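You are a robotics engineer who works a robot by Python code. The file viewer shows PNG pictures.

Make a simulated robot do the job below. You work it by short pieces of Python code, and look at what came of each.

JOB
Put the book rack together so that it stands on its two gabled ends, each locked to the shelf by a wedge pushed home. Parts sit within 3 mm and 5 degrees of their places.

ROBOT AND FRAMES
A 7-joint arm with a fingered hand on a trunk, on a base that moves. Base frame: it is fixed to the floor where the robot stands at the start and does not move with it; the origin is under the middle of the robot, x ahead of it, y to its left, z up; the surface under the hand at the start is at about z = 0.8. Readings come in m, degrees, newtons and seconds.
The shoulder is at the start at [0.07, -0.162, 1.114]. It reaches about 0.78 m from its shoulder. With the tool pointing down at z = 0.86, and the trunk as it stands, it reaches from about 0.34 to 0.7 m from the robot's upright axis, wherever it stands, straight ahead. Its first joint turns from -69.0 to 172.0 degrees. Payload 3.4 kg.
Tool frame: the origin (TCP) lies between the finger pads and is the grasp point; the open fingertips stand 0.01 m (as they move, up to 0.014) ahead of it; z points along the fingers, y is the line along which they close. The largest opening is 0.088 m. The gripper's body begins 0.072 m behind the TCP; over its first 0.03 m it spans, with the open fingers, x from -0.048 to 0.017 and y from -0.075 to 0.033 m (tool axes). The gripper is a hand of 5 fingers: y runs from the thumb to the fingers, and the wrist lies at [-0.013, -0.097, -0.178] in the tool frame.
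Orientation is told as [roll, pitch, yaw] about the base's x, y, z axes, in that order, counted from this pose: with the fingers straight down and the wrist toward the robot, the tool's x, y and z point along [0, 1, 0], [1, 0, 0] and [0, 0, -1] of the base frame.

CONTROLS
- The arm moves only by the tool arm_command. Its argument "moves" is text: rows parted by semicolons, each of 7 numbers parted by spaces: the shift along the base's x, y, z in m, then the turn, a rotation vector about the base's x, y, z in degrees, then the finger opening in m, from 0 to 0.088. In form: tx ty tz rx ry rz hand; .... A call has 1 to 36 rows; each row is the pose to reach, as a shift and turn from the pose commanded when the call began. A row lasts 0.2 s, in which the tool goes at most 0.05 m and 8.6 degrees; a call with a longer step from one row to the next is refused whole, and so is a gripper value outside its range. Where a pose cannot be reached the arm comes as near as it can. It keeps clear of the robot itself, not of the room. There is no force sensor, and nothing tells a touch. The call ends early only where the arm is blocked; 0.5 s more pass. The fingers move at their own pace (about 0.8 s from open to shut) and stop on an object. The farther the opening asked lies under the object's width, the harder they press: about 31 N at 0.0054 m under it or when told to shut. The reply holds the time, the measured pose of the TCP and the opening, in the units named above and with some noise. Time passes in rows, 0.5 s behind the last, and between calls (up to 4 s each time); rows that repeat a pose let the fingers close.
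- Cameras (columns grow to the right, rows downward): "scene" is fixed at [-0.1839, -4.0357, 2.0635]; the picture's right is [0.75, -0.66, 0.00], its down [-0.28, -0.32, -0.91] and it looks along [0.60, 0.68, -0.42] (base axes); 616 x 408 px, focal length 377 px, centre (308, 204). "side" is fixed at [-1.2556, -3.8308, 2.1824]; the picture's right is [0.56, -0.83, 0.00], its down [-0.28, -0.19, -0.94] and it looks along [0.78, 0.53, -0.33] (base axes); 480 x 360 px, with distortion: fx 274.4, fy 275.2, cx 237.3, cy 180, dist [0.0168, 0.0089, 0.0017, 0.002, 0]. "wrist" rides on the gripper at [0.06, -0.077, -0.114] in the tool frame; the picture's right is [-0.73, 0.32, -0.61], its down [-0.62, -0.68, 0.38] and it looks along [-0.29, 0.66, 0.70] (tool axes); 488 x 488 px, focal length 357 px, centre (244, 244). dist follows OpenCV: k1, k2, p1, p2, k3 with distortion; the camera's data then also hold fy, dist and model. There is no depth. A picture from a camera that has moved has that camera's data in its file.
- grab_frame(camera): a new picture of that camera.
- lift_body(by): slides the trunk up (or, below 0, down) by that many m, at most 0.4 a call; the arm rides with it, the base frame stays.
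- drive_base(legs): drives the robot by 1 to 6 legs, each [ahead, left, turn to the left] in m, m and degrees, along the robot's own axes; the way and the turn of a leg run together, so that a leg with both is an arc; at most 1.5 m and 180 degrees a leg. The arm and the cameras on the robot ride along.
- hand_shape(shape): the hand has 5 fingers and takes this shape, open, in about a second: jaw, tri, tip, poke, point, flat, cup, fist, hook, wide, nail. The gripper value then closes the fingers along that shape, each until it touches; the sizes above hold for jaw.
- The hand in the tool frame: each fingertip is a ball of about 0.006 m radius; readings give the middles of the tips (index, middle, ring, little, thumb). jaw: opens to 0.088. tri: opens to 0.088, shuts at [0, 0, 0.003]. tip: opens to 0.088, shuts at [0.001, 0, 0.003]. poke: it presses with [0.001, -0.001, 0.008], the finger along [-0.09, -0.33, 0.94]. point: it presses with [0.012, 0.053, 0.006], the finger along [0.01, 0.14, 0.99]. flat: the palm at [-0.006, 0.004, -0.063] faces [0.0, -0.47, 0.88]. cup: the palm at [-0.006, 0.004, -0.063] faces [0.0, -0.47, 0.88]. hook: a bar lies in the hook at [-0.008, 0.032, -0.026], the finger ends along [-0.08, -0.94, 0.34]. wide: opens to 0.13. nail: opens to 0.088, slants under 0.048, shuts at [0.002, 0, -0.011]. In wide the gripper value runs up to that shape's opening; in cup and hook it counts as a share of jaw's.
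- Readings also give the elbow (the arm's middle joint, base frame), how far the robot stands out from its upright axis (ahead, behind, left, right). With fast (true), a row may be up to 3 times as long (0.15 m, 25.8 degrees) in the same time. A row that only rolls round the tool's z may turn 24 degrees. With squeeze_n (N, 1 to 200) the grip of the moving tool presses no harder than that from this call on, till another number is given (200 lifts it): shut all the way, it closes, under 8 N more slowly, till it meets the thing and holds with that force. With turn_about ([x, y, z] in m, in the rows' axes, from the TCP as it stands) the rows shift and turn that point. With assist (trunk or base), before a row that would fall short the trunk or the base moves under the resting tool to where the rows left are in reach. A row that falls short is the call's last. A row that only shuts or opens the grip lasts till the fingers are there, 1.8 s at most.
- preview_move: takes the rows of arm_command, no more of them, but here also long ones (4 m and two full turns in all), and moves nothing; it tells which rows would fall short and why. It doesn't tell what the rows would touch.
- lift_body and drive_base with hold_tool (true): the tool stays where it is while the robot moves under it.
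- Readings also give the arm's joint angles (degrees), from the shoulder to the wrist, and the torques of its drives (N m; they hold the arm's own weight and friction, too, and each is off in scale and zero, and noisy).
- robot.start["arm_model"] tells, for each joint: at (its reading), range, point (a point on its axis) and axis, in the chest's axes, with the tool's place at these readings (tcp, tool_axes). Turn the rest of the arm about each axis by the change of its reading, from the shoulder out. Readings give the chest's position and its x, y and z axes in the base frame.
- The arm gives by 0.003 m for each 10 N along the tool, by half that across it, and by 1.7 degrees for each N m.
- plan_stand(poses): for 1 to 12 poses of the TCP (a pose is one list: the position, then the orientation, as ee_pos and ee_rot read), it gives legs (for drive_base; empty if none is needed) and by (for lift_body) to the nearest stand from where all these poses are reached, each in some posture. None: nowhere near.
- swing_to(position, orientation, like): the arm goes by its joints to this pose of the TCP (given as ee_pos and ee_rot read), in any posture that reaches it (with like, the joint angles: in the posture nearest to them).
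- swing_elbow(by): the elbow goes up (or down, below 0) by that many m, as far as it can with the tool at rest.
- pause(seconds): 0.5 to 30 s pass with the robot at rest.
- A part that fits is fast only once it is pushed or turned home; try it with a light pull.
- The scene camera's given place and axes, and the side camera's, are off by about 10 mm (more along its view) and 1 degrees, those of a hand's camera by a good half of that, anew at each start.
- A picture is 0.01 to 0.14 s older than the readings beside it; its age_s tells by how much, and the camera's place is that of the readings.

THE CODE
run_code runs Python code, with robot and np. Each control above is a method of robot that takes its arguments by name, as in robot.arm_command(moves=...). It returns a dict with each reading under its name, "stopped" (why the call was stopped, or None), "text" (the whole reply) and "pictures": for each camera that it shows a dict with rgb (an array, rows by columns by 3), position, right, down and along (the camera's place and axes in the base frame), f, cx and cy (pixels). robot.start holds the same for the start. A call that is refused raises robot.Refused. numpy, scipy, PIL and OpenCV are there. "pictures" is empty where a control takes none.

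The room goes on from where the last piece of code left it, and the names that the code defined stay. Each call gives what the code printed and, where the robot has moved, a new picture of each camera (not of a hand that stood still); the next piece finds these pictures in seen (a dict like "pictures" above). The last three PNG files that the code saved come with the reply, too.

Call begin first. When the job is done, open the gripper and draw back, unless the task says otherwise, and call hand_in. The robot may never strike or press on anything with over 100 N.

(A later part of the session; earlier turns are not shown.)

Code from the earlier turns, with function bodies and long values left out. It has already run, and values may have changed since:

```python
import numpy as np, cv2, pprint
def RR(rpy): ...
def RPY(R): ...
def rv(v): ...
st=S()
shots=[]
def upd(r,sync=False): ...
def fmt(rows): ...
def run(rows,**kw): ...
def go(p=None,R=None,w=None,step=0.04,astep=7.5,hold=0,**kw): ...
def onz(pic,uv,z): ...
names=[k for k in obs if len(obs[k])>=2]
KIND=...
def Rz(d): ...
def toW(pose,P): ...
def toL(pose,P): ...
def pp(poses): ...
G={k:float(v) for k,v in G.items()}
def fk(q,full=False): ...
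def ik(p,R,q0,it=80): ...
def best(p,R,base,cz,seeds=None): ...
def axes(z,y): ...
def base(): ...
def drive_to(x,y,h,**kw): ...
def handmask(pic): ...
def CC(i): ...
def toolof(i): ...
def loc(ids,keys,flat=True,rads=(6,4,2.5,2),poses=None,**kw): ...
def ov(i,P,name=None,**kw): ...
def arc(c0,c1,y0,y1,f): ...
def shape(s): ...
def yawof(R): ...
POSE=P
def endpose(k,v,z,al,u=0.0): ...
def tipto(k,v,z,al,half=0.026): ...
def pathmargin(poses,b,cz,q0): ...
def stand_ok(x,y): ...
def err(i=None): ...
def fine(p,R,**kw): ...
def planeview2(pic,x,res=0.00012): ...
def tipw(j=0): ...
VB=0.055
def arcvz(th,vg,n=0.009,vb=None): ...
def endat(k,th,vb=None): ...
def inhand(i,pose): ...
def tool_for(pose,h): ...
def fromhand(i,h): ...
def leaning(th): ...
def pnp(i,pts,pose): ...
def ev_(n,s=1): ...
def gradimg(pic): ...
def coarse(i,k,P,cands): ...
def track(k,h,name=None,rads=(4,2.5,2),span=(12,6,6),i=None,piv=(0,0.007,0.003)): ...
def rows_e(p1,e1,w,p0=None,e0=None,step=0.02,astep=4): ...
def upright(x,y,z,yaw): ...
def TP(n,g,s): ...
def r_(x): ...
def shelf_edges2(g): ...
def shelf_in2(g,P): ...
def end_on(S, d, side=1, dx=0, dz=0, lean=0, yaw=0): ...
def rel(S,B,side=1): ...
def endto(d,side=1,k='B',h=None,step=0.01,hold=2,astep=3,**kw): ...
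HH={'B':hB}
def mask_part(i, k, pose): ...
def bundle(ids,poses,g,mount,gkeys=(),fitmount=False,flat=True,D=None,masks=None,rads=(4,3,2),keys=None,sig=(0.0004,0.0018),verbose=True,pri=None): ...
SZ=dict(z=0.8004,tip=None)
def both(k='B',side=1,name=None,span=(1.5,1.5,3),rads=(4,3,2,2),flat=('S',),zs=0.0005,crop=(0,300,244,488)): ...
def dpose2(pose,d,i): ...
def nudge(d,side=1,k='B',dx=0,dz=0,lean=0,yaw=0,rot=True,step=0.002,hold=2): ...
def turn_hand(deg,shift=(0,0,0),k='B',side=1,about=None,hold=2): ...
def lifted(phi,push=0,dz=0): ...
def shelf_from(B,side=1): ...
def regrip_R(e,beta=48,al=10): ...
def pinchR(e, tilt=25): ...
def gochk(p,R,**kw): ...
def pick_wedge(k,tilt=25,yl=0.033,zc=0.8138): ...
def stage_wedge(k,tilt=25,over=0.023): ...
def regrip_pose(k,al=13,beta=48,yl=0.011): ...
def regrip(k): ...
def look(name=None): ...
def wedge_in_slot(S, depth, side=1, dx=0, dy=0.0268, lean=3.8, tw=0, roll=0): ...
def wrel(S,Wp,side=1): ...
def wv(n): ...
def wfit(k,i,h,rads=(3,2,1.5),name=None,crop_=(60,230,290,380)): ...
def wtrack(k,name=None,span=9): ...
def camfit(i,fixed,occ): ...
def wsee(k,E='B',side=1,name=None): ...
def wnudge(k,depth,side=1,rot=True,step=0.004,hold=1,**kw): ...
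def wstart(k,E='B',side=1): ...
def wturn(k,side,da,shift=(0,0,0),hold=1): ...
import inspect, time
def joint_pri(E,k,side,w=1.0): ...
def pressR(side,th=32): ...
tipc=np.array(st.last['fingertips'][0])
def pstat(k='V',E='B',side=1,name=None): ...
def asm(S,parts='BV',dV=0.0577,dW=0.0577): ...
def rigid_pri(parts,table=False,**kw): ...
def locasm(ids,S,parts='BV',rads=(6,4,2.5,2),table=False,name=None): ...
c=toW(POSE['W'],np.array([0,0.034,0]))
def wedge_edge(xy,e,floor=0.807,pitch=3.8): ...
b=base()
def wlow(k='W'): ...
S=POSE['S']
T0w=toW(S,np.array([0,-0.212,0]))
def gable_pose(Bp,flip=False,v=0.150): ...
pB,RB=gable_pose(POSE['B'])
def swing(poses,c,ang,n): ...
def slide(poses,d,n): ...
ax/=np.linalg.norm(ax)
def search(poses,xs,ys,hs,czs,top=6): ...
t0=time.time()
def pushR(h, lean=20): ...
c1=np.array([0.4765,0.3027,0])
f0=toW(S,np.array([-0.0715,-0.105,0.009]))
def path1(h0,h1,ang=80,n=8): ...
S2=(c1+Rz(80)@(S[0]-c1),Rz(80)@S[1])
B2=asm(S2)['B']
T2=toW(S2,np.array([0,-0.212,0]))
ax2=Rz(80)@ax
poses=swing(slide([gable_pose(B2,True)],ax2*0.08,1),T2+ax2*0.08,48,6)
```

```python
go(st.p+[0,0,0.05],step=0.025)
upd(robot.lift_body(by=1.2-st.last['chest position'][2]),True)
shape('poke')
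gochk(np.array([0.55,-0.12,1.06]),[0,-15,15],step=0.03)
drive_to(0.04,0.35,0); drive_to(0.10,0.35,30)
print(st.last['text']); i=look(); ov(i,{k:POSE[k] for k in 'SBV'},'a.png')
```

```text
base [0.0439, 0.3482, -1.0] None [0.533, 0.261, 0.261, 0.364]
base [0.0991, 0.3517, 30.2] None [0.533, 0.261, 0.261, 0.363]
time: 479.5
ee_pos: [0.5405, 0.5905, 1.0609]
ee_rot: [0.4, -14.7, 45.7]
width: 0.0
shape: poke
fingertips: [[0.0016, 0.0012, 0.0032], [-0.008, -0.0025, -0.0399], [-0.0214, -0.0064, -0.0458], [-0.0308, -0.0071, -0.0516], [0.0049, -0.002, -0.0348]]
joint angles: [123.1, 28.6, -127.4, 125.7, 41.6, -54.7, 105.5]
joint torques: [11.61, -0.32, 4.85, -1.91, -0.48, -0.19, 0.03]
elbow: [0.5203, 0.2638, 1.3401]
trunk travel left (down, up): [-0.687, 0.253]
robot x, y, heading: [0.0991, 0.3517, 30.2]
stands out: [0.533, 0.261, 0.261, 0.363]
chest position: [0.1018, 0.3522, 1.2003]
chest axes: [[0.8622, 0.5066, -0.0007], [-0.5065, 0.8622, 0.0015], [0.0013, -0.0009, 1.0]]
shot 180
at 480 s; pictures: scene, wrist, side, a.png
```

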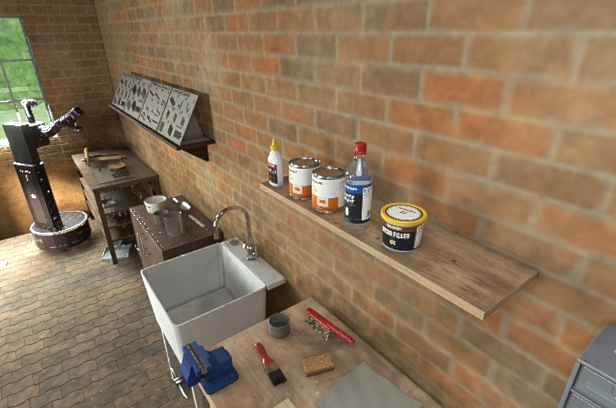

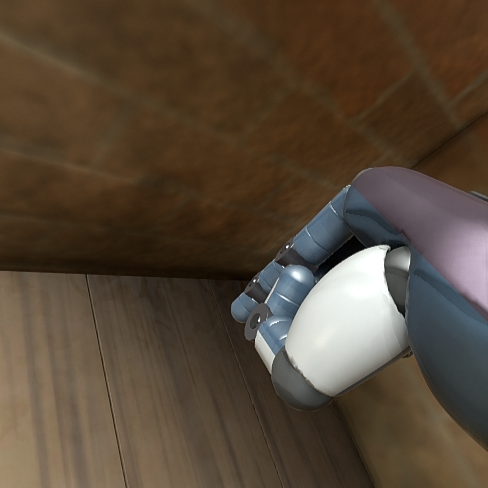

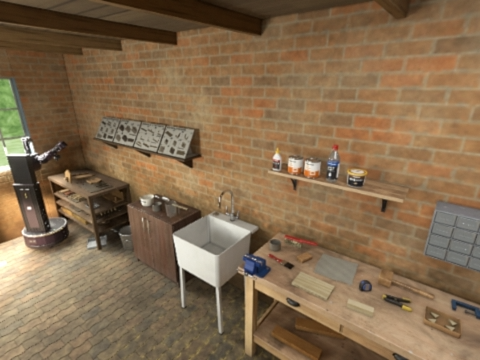

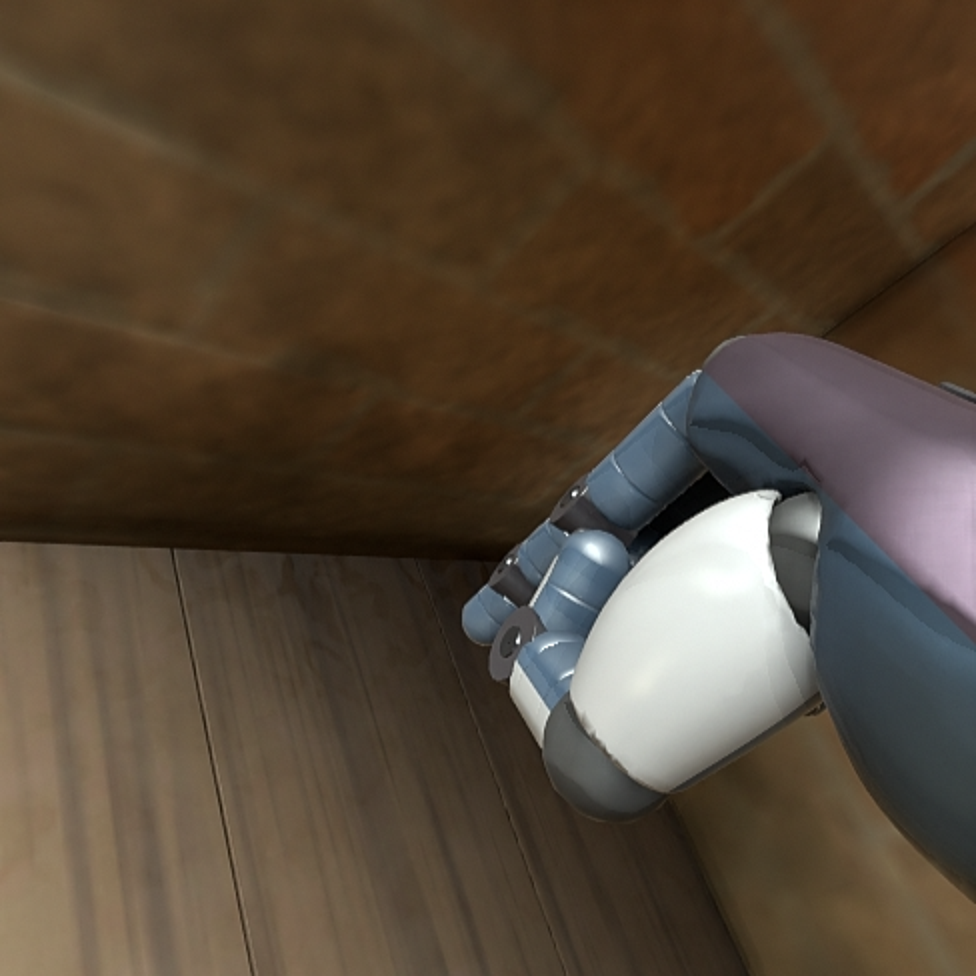

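```python
c=CC(i); print(onz(c,np.array([[0,271],[120,275],[245,280],[335,400],[375,488.]]),0.801))
def asm_pts(P):
    out=[]
    for k,ps in P.items():
        E=KIND[k][0](G)
        for t in np.linspace(0,1,8): out.append(toW(ps,E[:,0]*(1-t)+E[:,1]*t))
    return np.concatenate(out)
def segd(X,a,b):
    t=np.clip((X-a)@(b-a)/((b-a)@(b-a)),0,1); return np.linalg.norm(X-a-t[:,None]*(b-a),axis=1).min()
def armclear(q,b,cz,X):
    B=Rz(b[2]); c=np.array([b[0],b[1],cz]); p,R,pts,ax_=fk(np.array(q,float),True); pts=pts@B.T+c; p=B@p+c; R=B@R
    wr=p+R@[-0.013,-0.097,-0.178]; palm=p+R@[-0.014,-0.015,-0.085]; cam=p+R@[0.06,-0.077,-0.114]
    return np.array([segd(X,pts[1],pts[3])-0.065,segd(X,pts[3],wr)-0.055,segd(X,wr,palm)-0.045,np.linalg.norm(X-cam,axis=1).min()-0.03]).round(3)
b=base()
for cz,h0,h1,ln in ((1.2,45,60,20),(1.2,70,110,10),(1.27,70,110,10),(1.27,60,100,0),(1.33,60,100,10),(1.27,45,90,0)):
    ps=[]; n=8
    for j in range(n+1):
        R=pushR(h0+(h1-h0)*j/n,ln); ps.append((c1+Rz(80*j/n)@(f0-c1)-R@tipc,R))
    q0=best(*ps[0],b,cz)
    if not q0: print('no',cz,h0); continue
    m,qs=pathmargin(ps,b,cz,q0[0][1])
    cl=np.array([armclear(q,b,cz,asm_pts(asm((c1+Rz(80*j/n)@(S[0]-c1),Rz(80*j/n)@S[1])))) for j,q in enumerate(qs)])
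    print(cz,h0,h1,ln,round(m),cl.min(0),qs[0],qs[-1])
```

```text
Traceback (most recent call last):
  File "code118", line 1, in <module>
    c=CC(i); print(onz(c,np.array([[0,271],[120,275],[245,280],[335,400],[375,488.]]),0.801))
                   ~~~^^^^^^^^^^^^^^^^^^^^^^^^^^^^^^^^^^^^^^^^^^^^^^^^^^^^^^^^^^^^^^^^^^^^^^
  File "code4", line 12, in onz
    C,d=ray(pic,uv); return C+d*(z-C[2])/d[2]
        ~~~^^^^^^^^
  File "code4", line 10, in ray
    C,M,f=cam(pic); d=M@np.array([(uv[0]-pic['cx'])/f,(uv[1]-pic['cy'])/f,1]); return C,d/np.linalg.norm(d)
                        ~~~~~~~~^^^^^^^^^^^^^^^^^^^^^^^^^^^^^^^^^^^^^^^^^^^^^
ValueError: setting an array element with a sequence. The requested array has an inhomogeneous shape after 1 dimensions. The detected shape was (3,) + inhomogeneous part.
at 480 s; pictures: none, as the robot has not moved
```

```python
c=CC(i); print([onz(c,u,0.801).round(3) for u in [[0,271],[120,275],[245,280],[335,400],[375,488.]]])
def asm_pts(P):
    out=[]
    for k,ps in P.items():
        E=KIND[k][0](G)
        for t in np.linspace(0,1,8): out.append(toW(ps,E[:,0]*(1-t)+E[:,1]*t))
    return np.concatenate(out)
def segd(X,a,b):
    t=np.clip((X-a)@(b-a)/((b-a)@(b-a)),0,1); return np.linalg.norm(X-a-t[:,None]*(b-a),axis=1).min()
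def armclear(q,b,cz,X):
    B=Rz(b[2]); c=np.array([b[0],b[1],cz]); p,R,pts,ax_=fk(np.array(q,float),True); pts=pts@B.T+c; p=B@p+c; R=B@R
    wr=p+R@[-0.013,-0.097,-0.178]; palm=p+R@[-0.014,-0.015,-0.085]; cam=p+R@[0.06,-0.077,-0.114]
    return np.array([segd(X,pts[1],pts[3])-0.065,segd(X,pts[3],wr)-0.055,segd(X,wr,palm)-0.045,np.linalg.norm(X-cam,axis=1).min()-0.03]).round(3)
b=base()
for cz,h0,h1,ln in ((1.2,45,60,20),(1.2,70,110,10),(1.27,70,110,10),(1.27,60,100,0),(1.33,60,100,10),(1.27,45,90,0)):
    ps=[]; n=8
    for j in range(n+1):
        R=pushR(h0+(h1-h0)*j/n,ln); ps.append((c1+Rz(80*j/n)@(f0-c1)-R@tipc,R))
    q0=best(*ps[0],b,cz)
    if not q0: print('no',cz,h0); continue
    m,qs=pathmargin(ps,b,cz,q0[0][1])
    cl=np.array([armclear(q,b,cz,asm_pts(asm((c1+Rz(80*j/n)@(S[0]-c1),Rz(80*j/n)@S[1])))) for j,q in enumerate(qs)])
    print(cz,h0,h1,ln,round(m),cl.min(0),qs[0],qs[-1])
```

```text
[array([0.538, 0.766, 0.801]), array([0.668, 0.759, 0.801]), array([0.907, 0.745, 0.801]), array([0.998, 0.507, 0.801]), array([0.988, 0.374, 0.801])]
1.2 45 60 20 48 [ 0.091 -0.029  0.013  0.027] [ 30.  74. -65.  64.   1.  24.  74.] [ 52.  43. -81.  88.  19. -21.  51.]
1.2 70 110 10 -8 [0.051 0.059 0.037 0.073] [ 49.  61. -73.  33. -29.  60.  81.] [ 61.  39. -75.   4. -38.  74.  75.]
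no 1.27 70
1.27 60 100 0 -7 [0.091 0.089 0.037 0.072] [ 46.  53. -71.  25. -40.  51.  90.] [ 53.  39. -68.   5. -47.  59.  83.]
no 1.33 60
1.27 45 90 0 19 [0.084 0.053 0.032 0.062] [ 47.  62. -85.  46. -35.  29. 110.] [ 59.  27. -86.  51. -73.  37. 125.]
at 480 s; pictures: none, as the robot has not moved
```

```python
upd(robot.lift_body(by=1.26-st.last['chest position'][2]),True)
R0=pushR(45,5)
gochk(np.array([0.62,0.14,1.07]),R0,step=0.035,hold=2); i1=look()
gochk(np.array([0.745,0.15,0.93]),R0,step=0.03,hold=2); i=look()
P=locasm([i1,i],POSE['S'],table=True,name='a.png'); POSE.update(P)
def myclear(P=None):
    P=P or {k:POSE[k] for k in 'SB'}
    return armclear(st.last['joint angles'],base(),st.last['chest position'][2],asm_pts(P))
print(myclear(),st.last['joint angles'],st.last['elbow'])
```

```text
shot 181
shot 182
S [0.6503 0.2542 0.8276] [ 7.09  0.04 87.15]
B [0.487  0.2623 0.8026] [97.09  0.04 87.15]
V [0.4777 0.2628 0.883 ] [-89.96  -3.29 177.15]
rms 0.27 n 527
[0.265 0.207 0.146 0.142] [99.8, 81.1, -136.4, 73.3, 151.2, -24.3, -66.1] [0.4557, 0.0236, 1.2416]
at 488 s; pictures: scene, wrist, side, a.png
```

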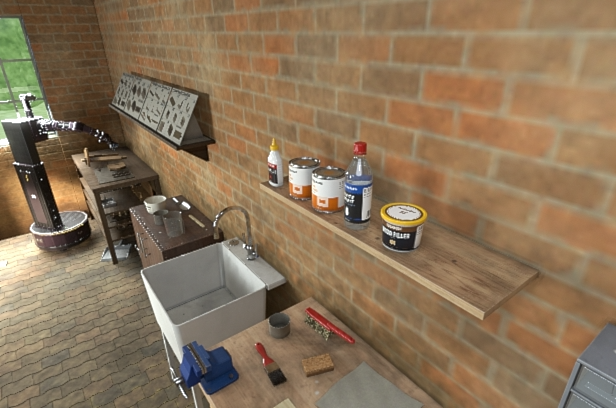

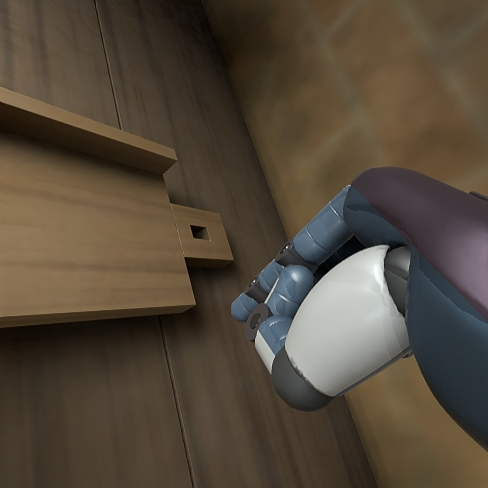

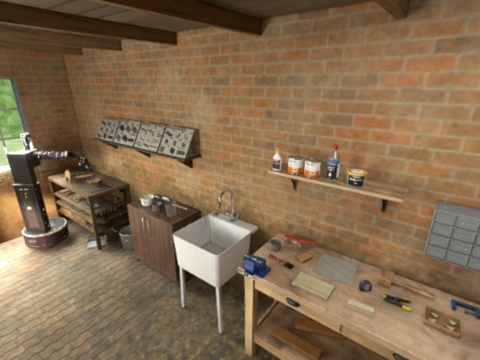

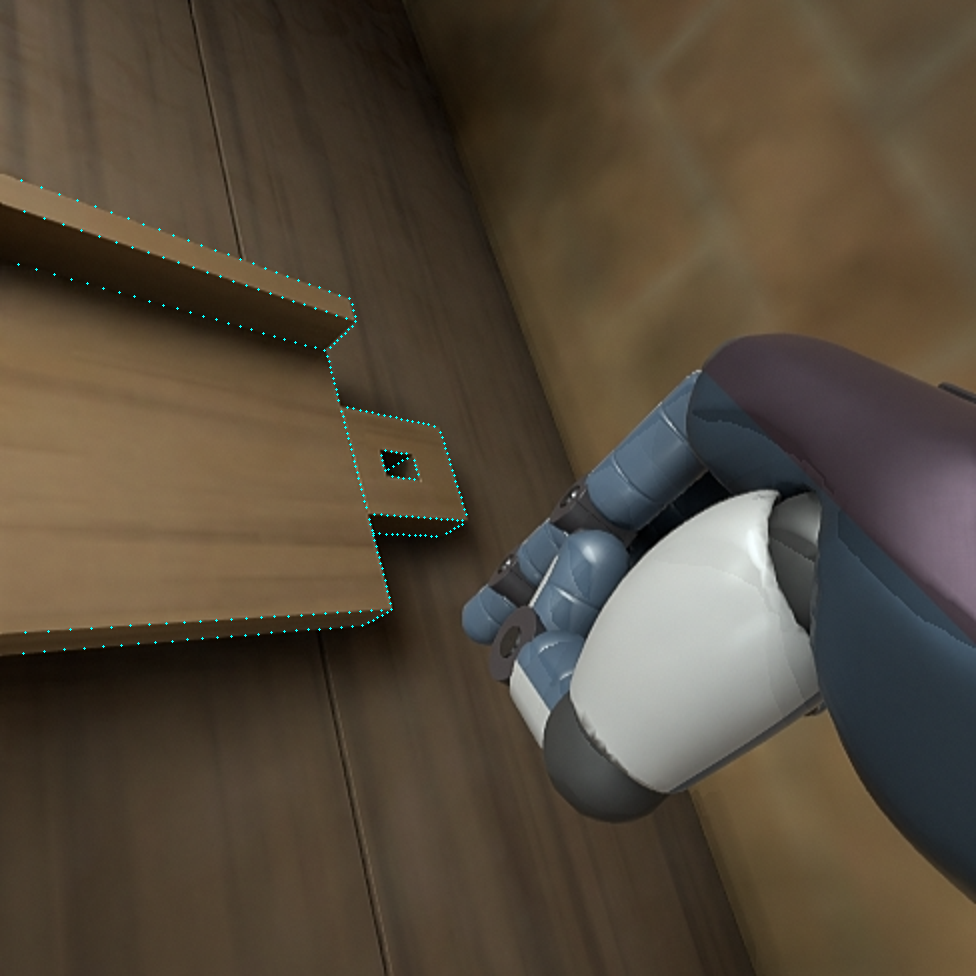

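```python
S=POSE['S']; S1_0=S
f0=toW(S,np.array([-0.0715,-0.105,0.012]))
def arc1(a0,a1,da=2.0):
    out=[]
    for a in np.linspace(a0,a1,int(np.ceil(abs(a1-a0)/da))+1)[1:]:
        R=pushR(45+45*a/80,5); out.append((c1+Rz(a)@(f0-c1)-R@tipc,R,st.w))
    return out
start=f0-S[1][:,0]*0.012-R0@tipc
gochk(start+[0,0,0.03],R0,step=0.02); gochk(start,R0,step=0.01,hold=1); print(err()[0],st.last['joint torques'][:4],st.last['joint angles'])
print(robot.preview_move(moves=fmt(arc1(0,80,4)))['text'][:300])
go(f0-R0@tipc,R0,step=0.004)
run(arc1(0,25)+arc1(24.9,25)); i=look()
def turned(S,c,a): return (c+Rz(a)@(S[0]-c),Rz(a)@S[1])
def seek(i,S,parts='BV',dr=0.016,da=4):
    P={**asm(S,parts)}; cands=[]; o,R=S
    for a in np.arange(-da,da+.01,0.8):
        for u in np.arange(-dr,dr+1e-6,0.003):
            for v in np.arange(-0.009,0.0091,0.003):
                d=R[:,1]*[1,1,0]*u+R[:,0]*v; cands.append((o+d,Rz(a)@R))
    S2,s=coarse(i,'S',P,cands); return S2
P=locasm([i],seek(i,turned(S1_0,c1,25)),table=True,name='a.png'); POSE.update(P); print(myclear(),st.last['joint angles'],err()[0],st.last['joint torques'][:4])
print('finger on shelf',toL(P['S'],toolof(i)[0]+toolof(i)[1]@np.array(st.last['fingertips'][0])))
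```

```text
[-0.002  -0.0007  0.0008] [7.69, 7.55, 3.88, -1.59] [51.3, 69.0, -94.0, 55.1, 164.8, -24.5, -84.8]
every row is in reach
fingertips at the last pose, as now bent (base frame): [[0.646, 0.552, 0.827], [0.656, 0.544, 0.869], [0.669, 0.541, 0.875], [0.679, 0.539, 0.881], [0.643, 0.546, 0.863]]
shot 183
S [0.6553 0.3304 0.8278] [  6.95   0.05 113.08]
B [0.5049 0.2663 0.8024] [ 96.95   0.05 113.08]
V [0.4961 0.2626 0.8828] [ -89.95   -3.15 -156.92]
rms 0.38 n 188
[0.126 0.091 0.043 0.063] [55.1, 51.0, -83.0, 43.1, 136.9, -34.2, -71.7] [ 0.0008 -0.0005  0.0028] [10.9, 4.02, 3.69, -0.05]
finger on shelf [-0.0718 -0.1045  0.0133]
at 495 s; pictures: scene, wrist, side, a.png
```

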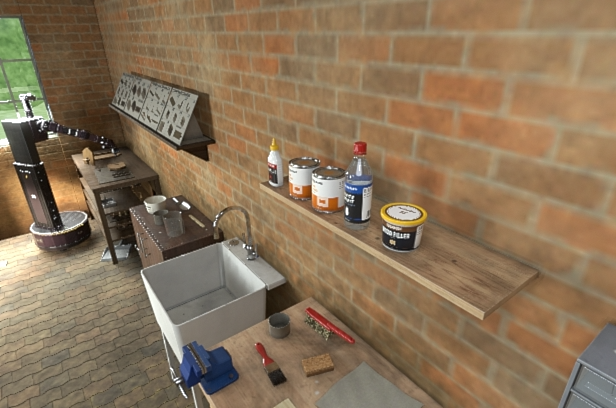

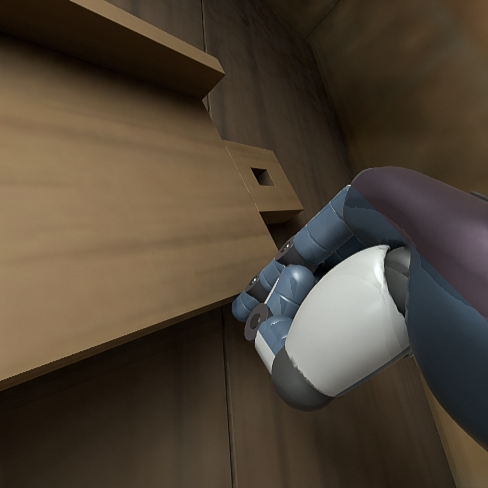

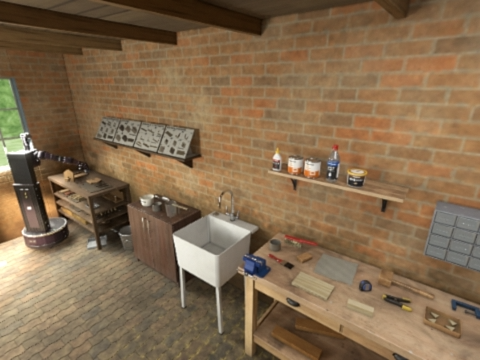

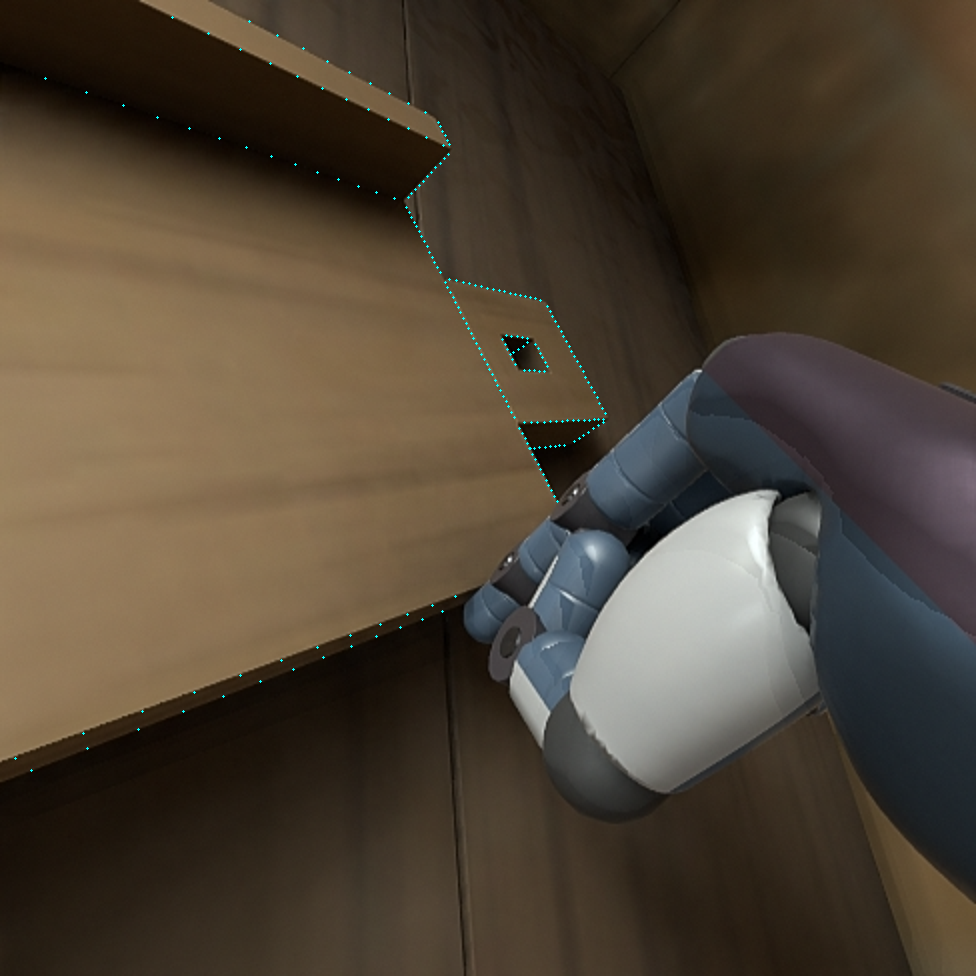

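```python
for a0,a1 in ((25,45),(45,63),(63,80)):
    r=run(arc1(a0,a1)+arc1(a1-0.1,a1)); i=look()
    P=locasm([i],seek(i,turned(POSE['S'],c1,a1-a0)),table=True,name='a.png'); POSE.update(P); cl=myclear(); print(cl,st.last['joint angles'],err()[0],st.last['joint torques'][:4])
    print('finger on shelf',toL(P['S'],toolof(i)[0]+toolof(i)[1]@np.array(st.last['fingertips'][0])))
    if r['stopped'] or cl.min()<0.02: break
```

```text
shot 184
S [0.6308 0.3869 0.8275] [  7.1    0.04 133.24]
B [0.5116 0.2748 0.8025] [ 97.1    0.04 133.24]
V [0.5048 0.2685 0.8829] [ -89.96   -3.3  -136.77]
rms 0.36 n 180
[0.098 0.068 0.043 0.063] [58.4, 40.7, -83.5, 41.6, 129.7, -36.5, -69.8] [-0.0007  0.0002  0.0017] [12.91, 3.36, 3.84, 0.5]
finger on shelf [-0.0706 -0.1088  0.0132]
shot 185
S [0.5956 0.4275 0.8273] [  7.04   0.03 151.44]
B [0.5175 0.2839 0.8022] [ 97.04   0.03 151.44]
V [0.5129 0.2757 0.8826] [ -89.97   -3.24 -118.56]
rms 0.41 n 190
[0.094 0.057 0.042 0.068] [61.2, 35.4, -89.2, 49.0, 125.0, -34.0, -64.7] [-0.002   0.0002  0.0018] [13.6, 2.3, 4.22, 0.91]
finger on shelf [-0.0709 -0.109   0.0131]
shot 186
S [0.5515 0.4486 0.8269] [  7.06   0.04 168.13]
B [0.5179 0.2885 0.8018] [ 97.06   0.04 168.13]
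V [0.5159 0.2794 0.8822] [ -89.96   -3.26 -101.87]
rms 0.43 n 195
[0.096 0.054 0.042 0.073] [64.1, 32.3, -96.8, 59.8, 121.1, -29.3, -58.8] [-0.0024 -0.0017  0.0012] [13.5, 0.54, 4.71, 0.74]
finger on shelf [-0.0701 -0.1149  0.0153]
at 502 s; pictures: scene, wrist, side, a.png
```

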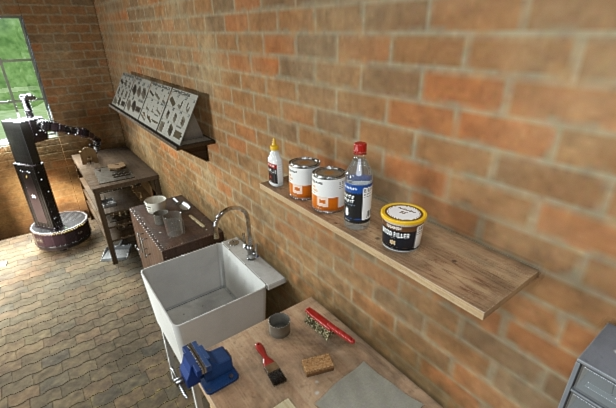

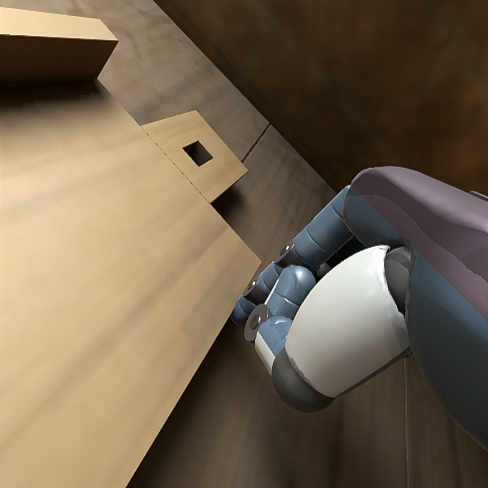

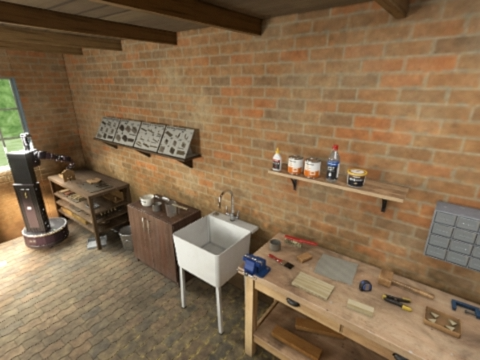

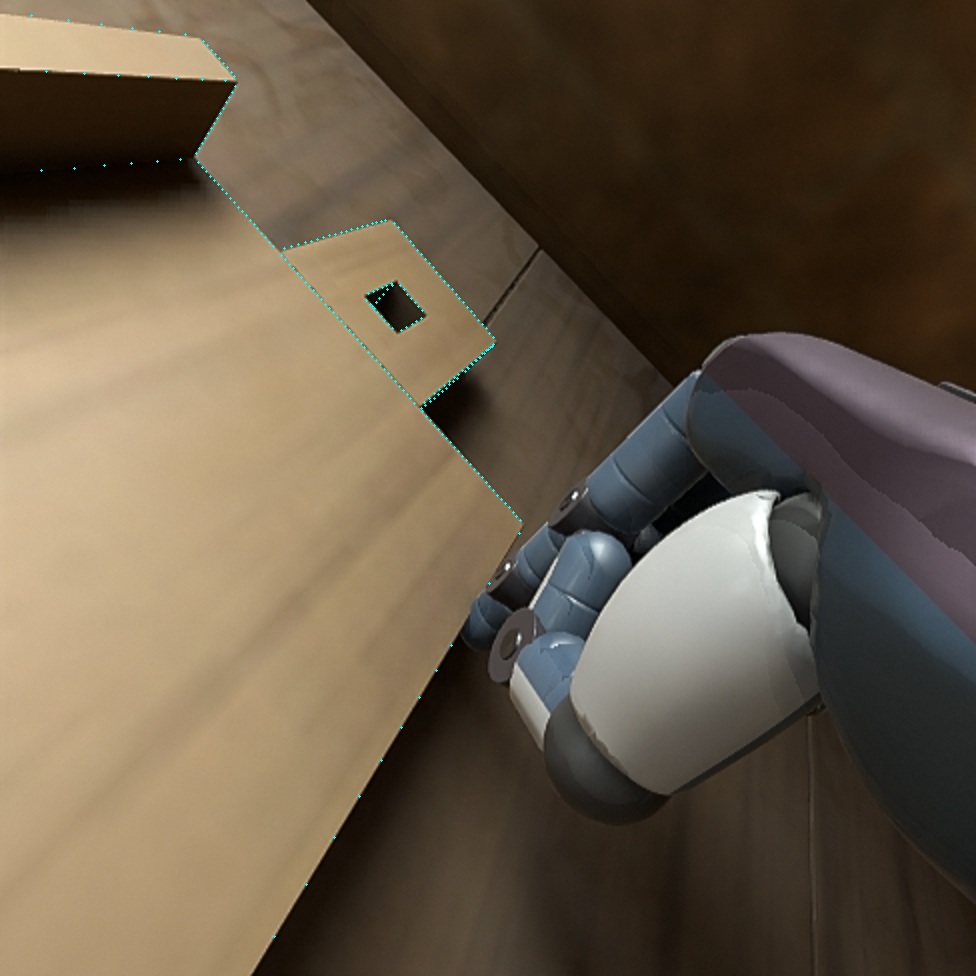

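```python
S=POSE['S']
go(st.p-S[1][:,0]*0.012,step=0.006); go(st.p+[0,0.0,0.10],step=0.025)
gochk(np.array([0.60,0.52,1.06]),st.R,step=0.03,hold=1)
c2=toW(S,np.array([0,-0.212,0]))*[1,1,0]; f2=toW(S,np.array([0.0715,0.075,0.026])); h2=yawof(S[1])-180; print(c2,f2,h2)
def pose2(a,ln=22,dy=10,rl=8):
    R=rv((Rz(h2+a)@[1,0,0])*-rl)@pushR(h2+a+dy,ln); return c2+Rz(a)@(f2-c2)-R@tipc,R
print(pose2(0)[1].round(2))
ps=[pose2(a) for a in np.linspace(0,48,7)]
out=search(ps,(-0.08,0.0,0.08),(0.3,0.4,0.47),(-30,0,30),(1.15,1.27),top=0)
for o in out[:10]:
    m,qs=pathmargin(ps,o[1:4],o[4],o[5])
    print(o,np.array([armclear(q,o[1:4],o[4],asm_pts(asm(turned(S,c2,a)))) for q,a in zip(qs,np.linspace(0,48,7))]).min(0))
```

```text
[0.5948 0.6544 0.    ] [0.4668 0.3936 0.8618] -11.868475579602602
[[ 0.03  0.94  0.35]
 [ 0.99  0.02 -0.14]
 [-0.14  0.35 -0.93]]
(np.float64(22.7), 0.08, 0.47, 0, 1.27, array([-17.,   9., -28., 121., -37., -56.,  35.]), array([ 46.,  29., -62.,  60.,  91., -21., -51.])) [0.297 0.111 0.019 0.114]
(np.float64(21.2), 0.0, 0.47, 30, 1.27, array([-23.,  10.,   5., 123., -28., -55.,  38.]), array([ 53.,  59., -93.,  53.,  24.,  17.,  51.])) [0.298 0.112 0.019 0.115]
(np.float64(21.2), 0.08, 0.4, 0, 1.27, array([-14.,   1., -37., 115., -48., -60.,  38.]), array([ 52.,  23., -77.,  60.,  72., -13., -21.])) [0.289 0.112 0.021 0.115]
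(np.float64(20.9), 0.0, 0.4, 30, 1.27, array([-16.,   3.,  -4., 119., -38., -60.,  39.]), array([ 58.,  53., -98.,  57.,  47.,   9.,  32.])) [0.288 0.112 0.023 0.114]
(np.float64(16.9), 0.08, 0.4, 30, 1.27, array([-29.,   2., -12., 127., -50., -61.,  47.]), array([ 19.,  58., -43.,  84.,  34., -12.,  19.])) [0.27  0.113 0.019 0.115]
(np.float64(15.6), 0.0, 0.3, 30, 1.27, array([ -6.,  -5., -14., 108., -51., -65.,  44.]), array([ 45.,  39., -60.,  54.,  67., -11., -13.])) [0.274 0.112 0.019 0.115]
(np.float64(14.4), 0.08, 0.3, 30, 1.27, array([-18.,  -8., -22., 115., -61., -67.,  49.]), array([ 23.,  41., -36.,  82.,  27., -25.,  13.])) [0.262 0.111 0.019 0.113]
(np.float64(13.0), 0.08, 0.47, 30, 1.27, array([-37.,   9.,  -3., 131., -41., -55.,  49.]), array([ 19.,  68., -52.,  81.,  32.,   1.,  29.])) [0.278 0.111 0.02  0.113]
(np.float64(12.3), 0.08, 0.3, 0, 1.27, array([ -8., -11., -47., 100., -59., -65.,  47.]), array([ 53.,   9., -78.,  52.,  46., -15.,   3.])) [0.269 0.112 0.02  0.114]
(np.float64(6.5), -0.08, 0.4, 30, 1.15, array([  7.,  -7.,  12., 126., -26., -74.,   5.]), array([ 51.,  40., -24.,  41.,  80., -41., -55.])) [0.282 0.111 0.019 0.113]
at 507 s; pictures: scene, wrist, side
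```

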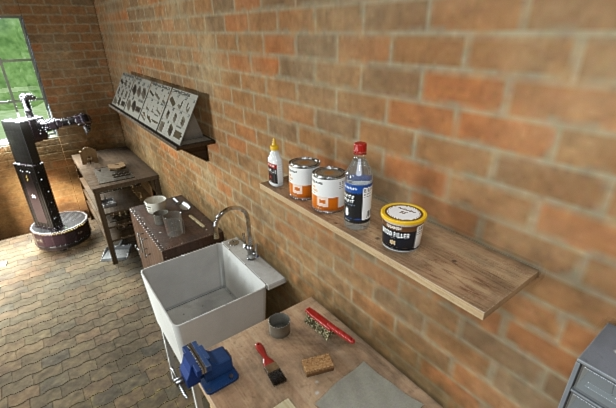

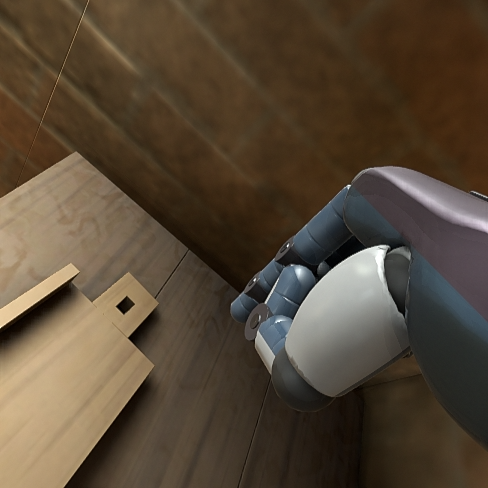

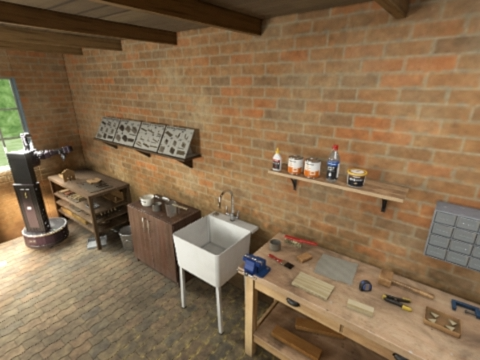

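```python
def pose2(a,y0=40,y1=55,ln=18,rl=10):
    d=Rz(h2+a)@[1,0,0]; s=Rz(h2+a+90)@[1,0,0]
    R=rv(-d*rl)@rv(-s*ln)@RR([0,0,y0+(y1-y0)*a/48]); return c2+Rz(a)@(f2-c2)-R@tipc,R
print(pose2(0)[1].round(2))
A_=np.linspace(0,48,7); ps=[pose2(a) for a in A_]
res=[]
for bb in [(0.1,0.35,30),(0.02,0.35,30),(0.02,0.35,15),(0.02,0.42,15),(0.02,0.42,0),(-0.04,0.35,30),(0.02,0.3,15)]:
    for cz in (1.15,1.26):
        q,e,m=ik(Rz(bb[2]).T@(ps[0][0]-[bb[0],bb[1],cz]),Rz(bb[2]).T@ps[0][1],[85,30,-110,110,60,-40,50])
        m,qs=pathmargin(ps,bb,cz,q)
        print(bb,cz,round(m),qs[0],qs[-1],np.array([armclear(q,bb,cz,asm_pts(asm(turned(S,c2,a)))) for q,a in zip(qs,A_)]).min(0))
```

```text
[[-0.96  0.06  0.28]
 [ 0.03  0.99 -0.14]
 [-0.28 -0.13 -0.95]]
(0.1, 0.35, 30) 1.15 -21 [ 59.  69. -86. 144.  37. -64.  23.] [ 59.  69. -86. 144.  37. -64.  23.] [0.178 0.04  0.003 0.038]
(0.1, 0.35, 30) 1.26 13 [ 30.  62. -75. 131.  20. -55.  17.] [ 35.  50. -45.  72.  97. -47. -87.] [0.215 0.049 0.007 0.049]
(0.02, 0.35, 30) 1.15 13 [ 60.  70. -79. 131.  52. -55.   5.] [ 59.  48. -54.  55. 105. -61. -90.] [0.217 0.054 0.011 0.052]
(0.02, 0.35, 30) 1.26 19 [ 37.  62. -72. 118.  37. -46.   3.] [  53.   33.  -37.   26.   97.  -62. -114.] [0.237 0.053 0.009 0.054]
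(0.02, 0.35, 15) 1.15 15 [ 71.  49. -89. 122.  55. -56.   2.] [  70.   21.  -58.   29.  102.  -66. -101.] [0.222 0.052 0.01  0.052]
(0.02, 0.35, 15) 1.26 -31 [ 48.  44. -79. 109.  43. -50.  -7.] [  65.    9.  -46.    5.   98.  -62. -123.] [0.236 0.052 0.01  0.05 ]
(0.02, 0.42, 15) 1.15 12 [ 64.  62. -81. 125.  61. -53. -10.] [  69.   29.  -59.   32.  107.  -69. -105.] [0.225 0.052 0.005 0.05 ]
(0.02, 0.42, 15) 1.26 -28 [ 42.  55. -74. 113.  48. -45. -17.] [  64.   17.  -45.    6.   99.  -67. -127.] [0.245 0.053 0.009 0.053]
(0.02, 0.42, 0) 1.15 -30 [ 72.  41. -89. 115.  65. -54. -15.] [  77.    0.  -59.    4.  104.  -72. -118.] [0.228 0.049 0.006 0.05 ]
(0.02, 0.42, 0) 1.26 -20 [ 51.  37. -81. 103.  54. -49. -26.] [  66.    0.  -51.    2.   97.  -63. -126.] [0.242 0.051 0.007 0.051]
(-0.04, 0.35, 30) 1.15 -21 [ 61.  68. -77. 117.  62. -52.  -9.] [  76.   27.  -47.    2.   99.  -72. -118.] [0.234 0.048 0.006 0.048]
(-0.04, 0.35, 30) 1.26 -11 [ 42.  60. -71. 105.  51. -42. -12.] [  55.   31.  -35.   21.   93.  -62. -114.] [0.25  0.051 0.006 0.052]
(0.02, 0.3, 15) 1.15 11 [ 75.  39. -93. 117.  54. -57.   8.] [  74.    9.  -53.   13.   97.  -66. -106.] [0.215 0.052 0.009 0.053]
(0.02, 0.3, 15) 1.26 -39 [ 52.  35. -83. 104.  41. -53.  -3.] [  66.    3.  -45.    2.   96.  -58. -121.] [0.228 0.052 0.007 0.05 ]
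at 507 s; pictures: none, as the robot has not moved
```

```python
R0=np.array([[0,1,0],[1,0,0],[0,0,-1.]])
print(RPY(st.R),st.last['ee_rot'],st.p,st.last['ee_pos'],err())
# names that my helpers read as globals
import types
used=set()
for n,f in list(globals().items()):
    if isinstance(f,types.FunctionType) and f.__code__.co_filename.startswith('code'):
        def names(c):
            s=set(c.co_names)
            for k in c.co_consts:
                if isinstance(k,types.CodeType): s|=names(k)
            return s
        used|={x for x in names(f.__code__) if x in globals() and not isinstance(globals()[x],(types.FunctionType,types.ModuleType,type))}
print(sorted(used))
```

```text
[ 0. -5. 90.] [0.1, -5.2, 90.1] [0.6  0.52 1.06] [0.5995, 0.5207, 1.0599] (array([-0.0001,  0.0002,  0.0002]), array([[ 1.    , -0.0028,  0.0036],
       [ 0.0028,  0.9999, -0.0027],
       [-0.0036,  0.0028,  1.    ]]))
['AT', 'CAMP', 'CAMR', 'CS', 'D', 'G', 'HH', 'HM_OPEN', 'JA', 'JP', 'KIND', 'PALM', 'POSE', 'R', 'R0', 'R0_', 'RG', 'SZ', 'T0', 'TA', 'VB', 'XM', 'a', 'ax', 'c1', 'c2', 'f0', 'f2', 'foot', 'g0', 'gk', 'h2', 'i', 'ids', 'm', 'mount', 'n', 'obs', 'p', 'p0', 'p0_', 'piv', 'pk', 'robot', 'sd', 'shots', 'st', 'tipc', 'w', 'x', 'xs', 'yB']
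at 507 s; pictures: none, as the robot has not moved
```

```python
print(RPY(pose2(0)[1]),RPY(pose2(48)[1]))
ps=[pose2(a) for a in A_]
for bb in [(0.1,0.35,30),(0.02,0.35,30),(0.02,0.35,15),(0.02,0.42,15),(0.02,0.42,0),(-0.04,0.35,30),(0.02,0.3,15)]:
    for cz in (1.15,1.26):
        q,e,m=ik(Rz(bb[2]).T@(ps[0][0]-[bb[0],bb[1],cz]),Rz(bb[2]).T@ps[0][1],[85,30,-110,110,60,-40,50])
        m,qs=pathmargin(ps,bb,cz,q)
        print(bb,cz,round(m),qs[0],qs[-1],np.array([armclear(q,bb,cz,asm_pts(asm(turned(S,c2,a)))) for q,a in zip(qs,A_)]).min(0))
```

```text
[-20.3075  -2.9416  42.1147] [-15.6697 -13.4038  58.4405]
(0.1, 0.35, 30) 1.15 -48 [ 103.   28. -147.  144.   20.  -81.  119.] [ 103.   28. -147.  144.   20.  -81.  119.] [0.145 0.064 0.014 0.107]
(0.1, 0.35, 30) 1.26 10 [-23.   4. -12. 134. -19. -70.  -6.] [ 16.  48. -31.  91.  37. -32.  -3.] [0.237 0.084 0.017 0.103]
(0.02, 0.35, 30) 1.15 -21 [  80.   58. -112.  140.   19.  -81.   76.] [  80.   58. -112.  140.   19.  -81.   76.] [0.168 0.077 0.025 0.111]
(0.02, 0.35, 30) 1.26 4 [ 24.  52. -65. 124.  -2. -77.  53.] [ 51.  51. -76.  67.  62. -13.  -6.] [0.203 0.08  0.018 0.103]
(0.02, 0.35, 15) 1.15 2 [  87.   37. -116.  130.   24.  -79.   77.] [ 63.  37. -69.  71.  64. -34. -13.] [0.184 0.077 0.017 0.101]
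(0.02, 0.35, 15) 1.26 5 [ 37.  37. -76. 116.   2. -76.  46.] [ 54.  27. -70.  51.  77. -21. -36.] [0.205 0.081 0.015 0.104]
(0.02, 0.42, 15) 1.15 4 [  71.   55. -100.  137.   19.  -77.   60.] [ 59.  45. -65.  73.  75. -33. -26.] [0.196 0.08  0.015 0.106]
(0.02, 0.42, 15) 1.26 13 [ 30.  49. -70. 121.   2. -68.  44.] [ 50.  35. -61.  54.  88. -24. -52.] [0.221 0.082 0.02  0.104]
(0.02, 0.42, 0) 1.15 9 [  79.   36. -105.  127.   24.  -72.   59.] [ 64.  20. -65.  56.  78. -38. -40.] [0.213 0.081 0.015 0.101]
(0.02, 0.42, 0) 1.26 14 [ 40.  34. -79. 113.   6. -67.  36.] [ 57.   5. -48.  23.  90. -33. -80.] [0.228 0.083 0.017 0.104]
(-0.04, 0.35, 30) 1.15 6 [ 72.  62. -97. 128.  24. -75.  62.] [ 58.  49. -60.  60.  80. -32. -31.] [0.205 0.079 0.014 0.101]
(-0.04, 0.35, 30) 1.26 13 [ 38.  54. -74. 114.   6. -68.  56.] [ 49.  34. -45.  34.  93. -28. -66.] [0.221 0.085 0.021 0.107]
(0.02, 0.3, 15) 1.15 4 [  93.   24. -121.  124.   30.  -77.   85.] [ 64.  29. -71.  67.  58. -35.  -8.] [0.184 0.081 0.015 0.105]
(0.02, 0.3, 15) 1.26 2 [ 46.  29. -86. 110.   4. -79.  53.] [ 56.  20. -71.  45.  71. -20. -29.] [0.199 0.079 0.015 0.103]
at 507 s; pictures: none, as the robot has not moved
```

```python
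for y0,y1,ln,rl in ((55,60,12,10),(50,60,8,12),(60,65,15,12)):
  ps=[pose2(a,y0,y1,ln,rl) for a in A_]
  for bb in [(0.02,0.42,15),(0.02,0.42,0),(-0.02,0.40,15)]:
    for cz in (1.2,):
        q,e,m=ik(Rz(bb[2]).T@(ps[0][0]-[bb[0],bb[1],cz]),Rz(bb[2]).T@ps[0][1],[85,30,-110,110,60,-40,50])
        m,qs=pathmargin(ps,bb,cz,q)
        print(y0,y1,ln,bb,cz,round(m),qs[0],qs[-1],np.array([armclear(q,bb,cz,asm_pts(asm(turned(S,c2,a)))) for q,a in zip(qs,A_)]).min(0))
```

```text
55 60 12 (0.02, 0.42, 15) 1.2 18 [ 57.  57. -86. 126.  31. -61.  35.] [ 56.  38. -60.  60.  79. -40. -41.] [0.224 0.07  0.015 0.083]
55 60 12 (0.02, 0.42, 0) 1.2 21 [ 65.  38. -93. 117.  36. -60.  29.] [ 64.  11. -59.  36.  82. -43. -58.] [0.228 0.07  0.017 0.085]
55 60 12 (-0.02, 0.4, 15) 1.2 22 [ 61.  52. -86. 117.  36. -59.  31.] [ 62.  24. -53.  36.  83. -43. -59.] [0.231 0.072 0.013 0.084]
50 60 8 (0.02, 0.42, 15) 1.2 17 [ 62.  56. -91. 125.  34. -64.  42.] [ 60.  37. -64.  59.  76. -43. -37.] [0.22  0.07  0.014 0.085]
50 60 8 (0.02, 0.42, 0) 1.2 19 [ 70.  36. -97. 115.  39. -62.  37.] [ 66.   9. -63.  33.  80. -45. -55.] [0.224 0.072 0.014 0.085]
50 60 8 (-0.02, 0.4, 15) 1.2 20 [ 65.  50. -90. 115.  39. -61.  37.] [ 64.  23. -57.  33.  81. -45. -56.] [0.223 0.072 0.016 0.087]
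60 65 15 (0.02, 0.42, 15) 1.2 18 [ 58.  56. -87. 126.  32. -62.  29.] [ 55.  38. -58.  61.  82. -40. -51.] [0.219 0.072 0.016 0.084]
60 65 15 (0.02, 0.42, 0) 1.2 20 [ 66.  37. -94. 117.  37. -61.  24.] [ 63.  11. -58.  37.  84. -44. -67.] [0.224 0.073 0.02  0.086]
60 65 15 (-0.02, 0.4, 15) 1.2 22 [ 62.  51. -87. 117.  37. -59.  25.] [ 61.  25. -51.  36.  85. -44. -68.] [0.226 0.075 0.02  0.086]
at 507 s; pictures: none, as the robot has not moved
```

```python
P2=lambda a: pose2(a,60,65,15,12)
go(st.p+[0,0,0.03])
drive_to(0.0,0.40,15)
upd(robot.lift_body(by=1.2-st.last['chest position'][2]),True); print(st.p)
p_,R_=P2(0); dpush=Rz(h2)@[1,0,0]
gochk(p_-dpush*0.02+[0,0.03,0.16],R_,step=0.03,hold=2); i1=look(); print(myclear(),st.last['joint angles'])
gochk(p_-dpush*0.02+[0,0.015,0.07],R_,step=0.03,hold=2); i=look()
P=locasm([i1,i],POSE['S'],table=True,name='a.png'); POSE.update(P); print(myclear(),st.last['joint angles'])
```

```text
base [0.0008, 0.3971, 15.2] None [0.567, 0.261, 0.261, 0.461]
[0.5257 0.4315 1.0361]
shot 187
[0.313 0.222 0.144 0.206] [115.8, 43.5, -118.9, 131.8, 61.1, -58.3, 46.5]
shot 188
S [0.5529 0.4513 0.826 ] [  7.03   0.08 168.26]
B [0.5195 0.2912 0.8007] [ 97.19   0.09 168.27]
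V [0.5177 0.282  0.8812] [ -89.92   -3.23 -101.74]
rms 0.27 n 729
[0.268 0.147 0.074 0.139] [100.8, 44.3, -123.6, 130.4, 40.3, -56.9, 53.1]
at 513 s; pictures: scene, wrist, side, a.png
```

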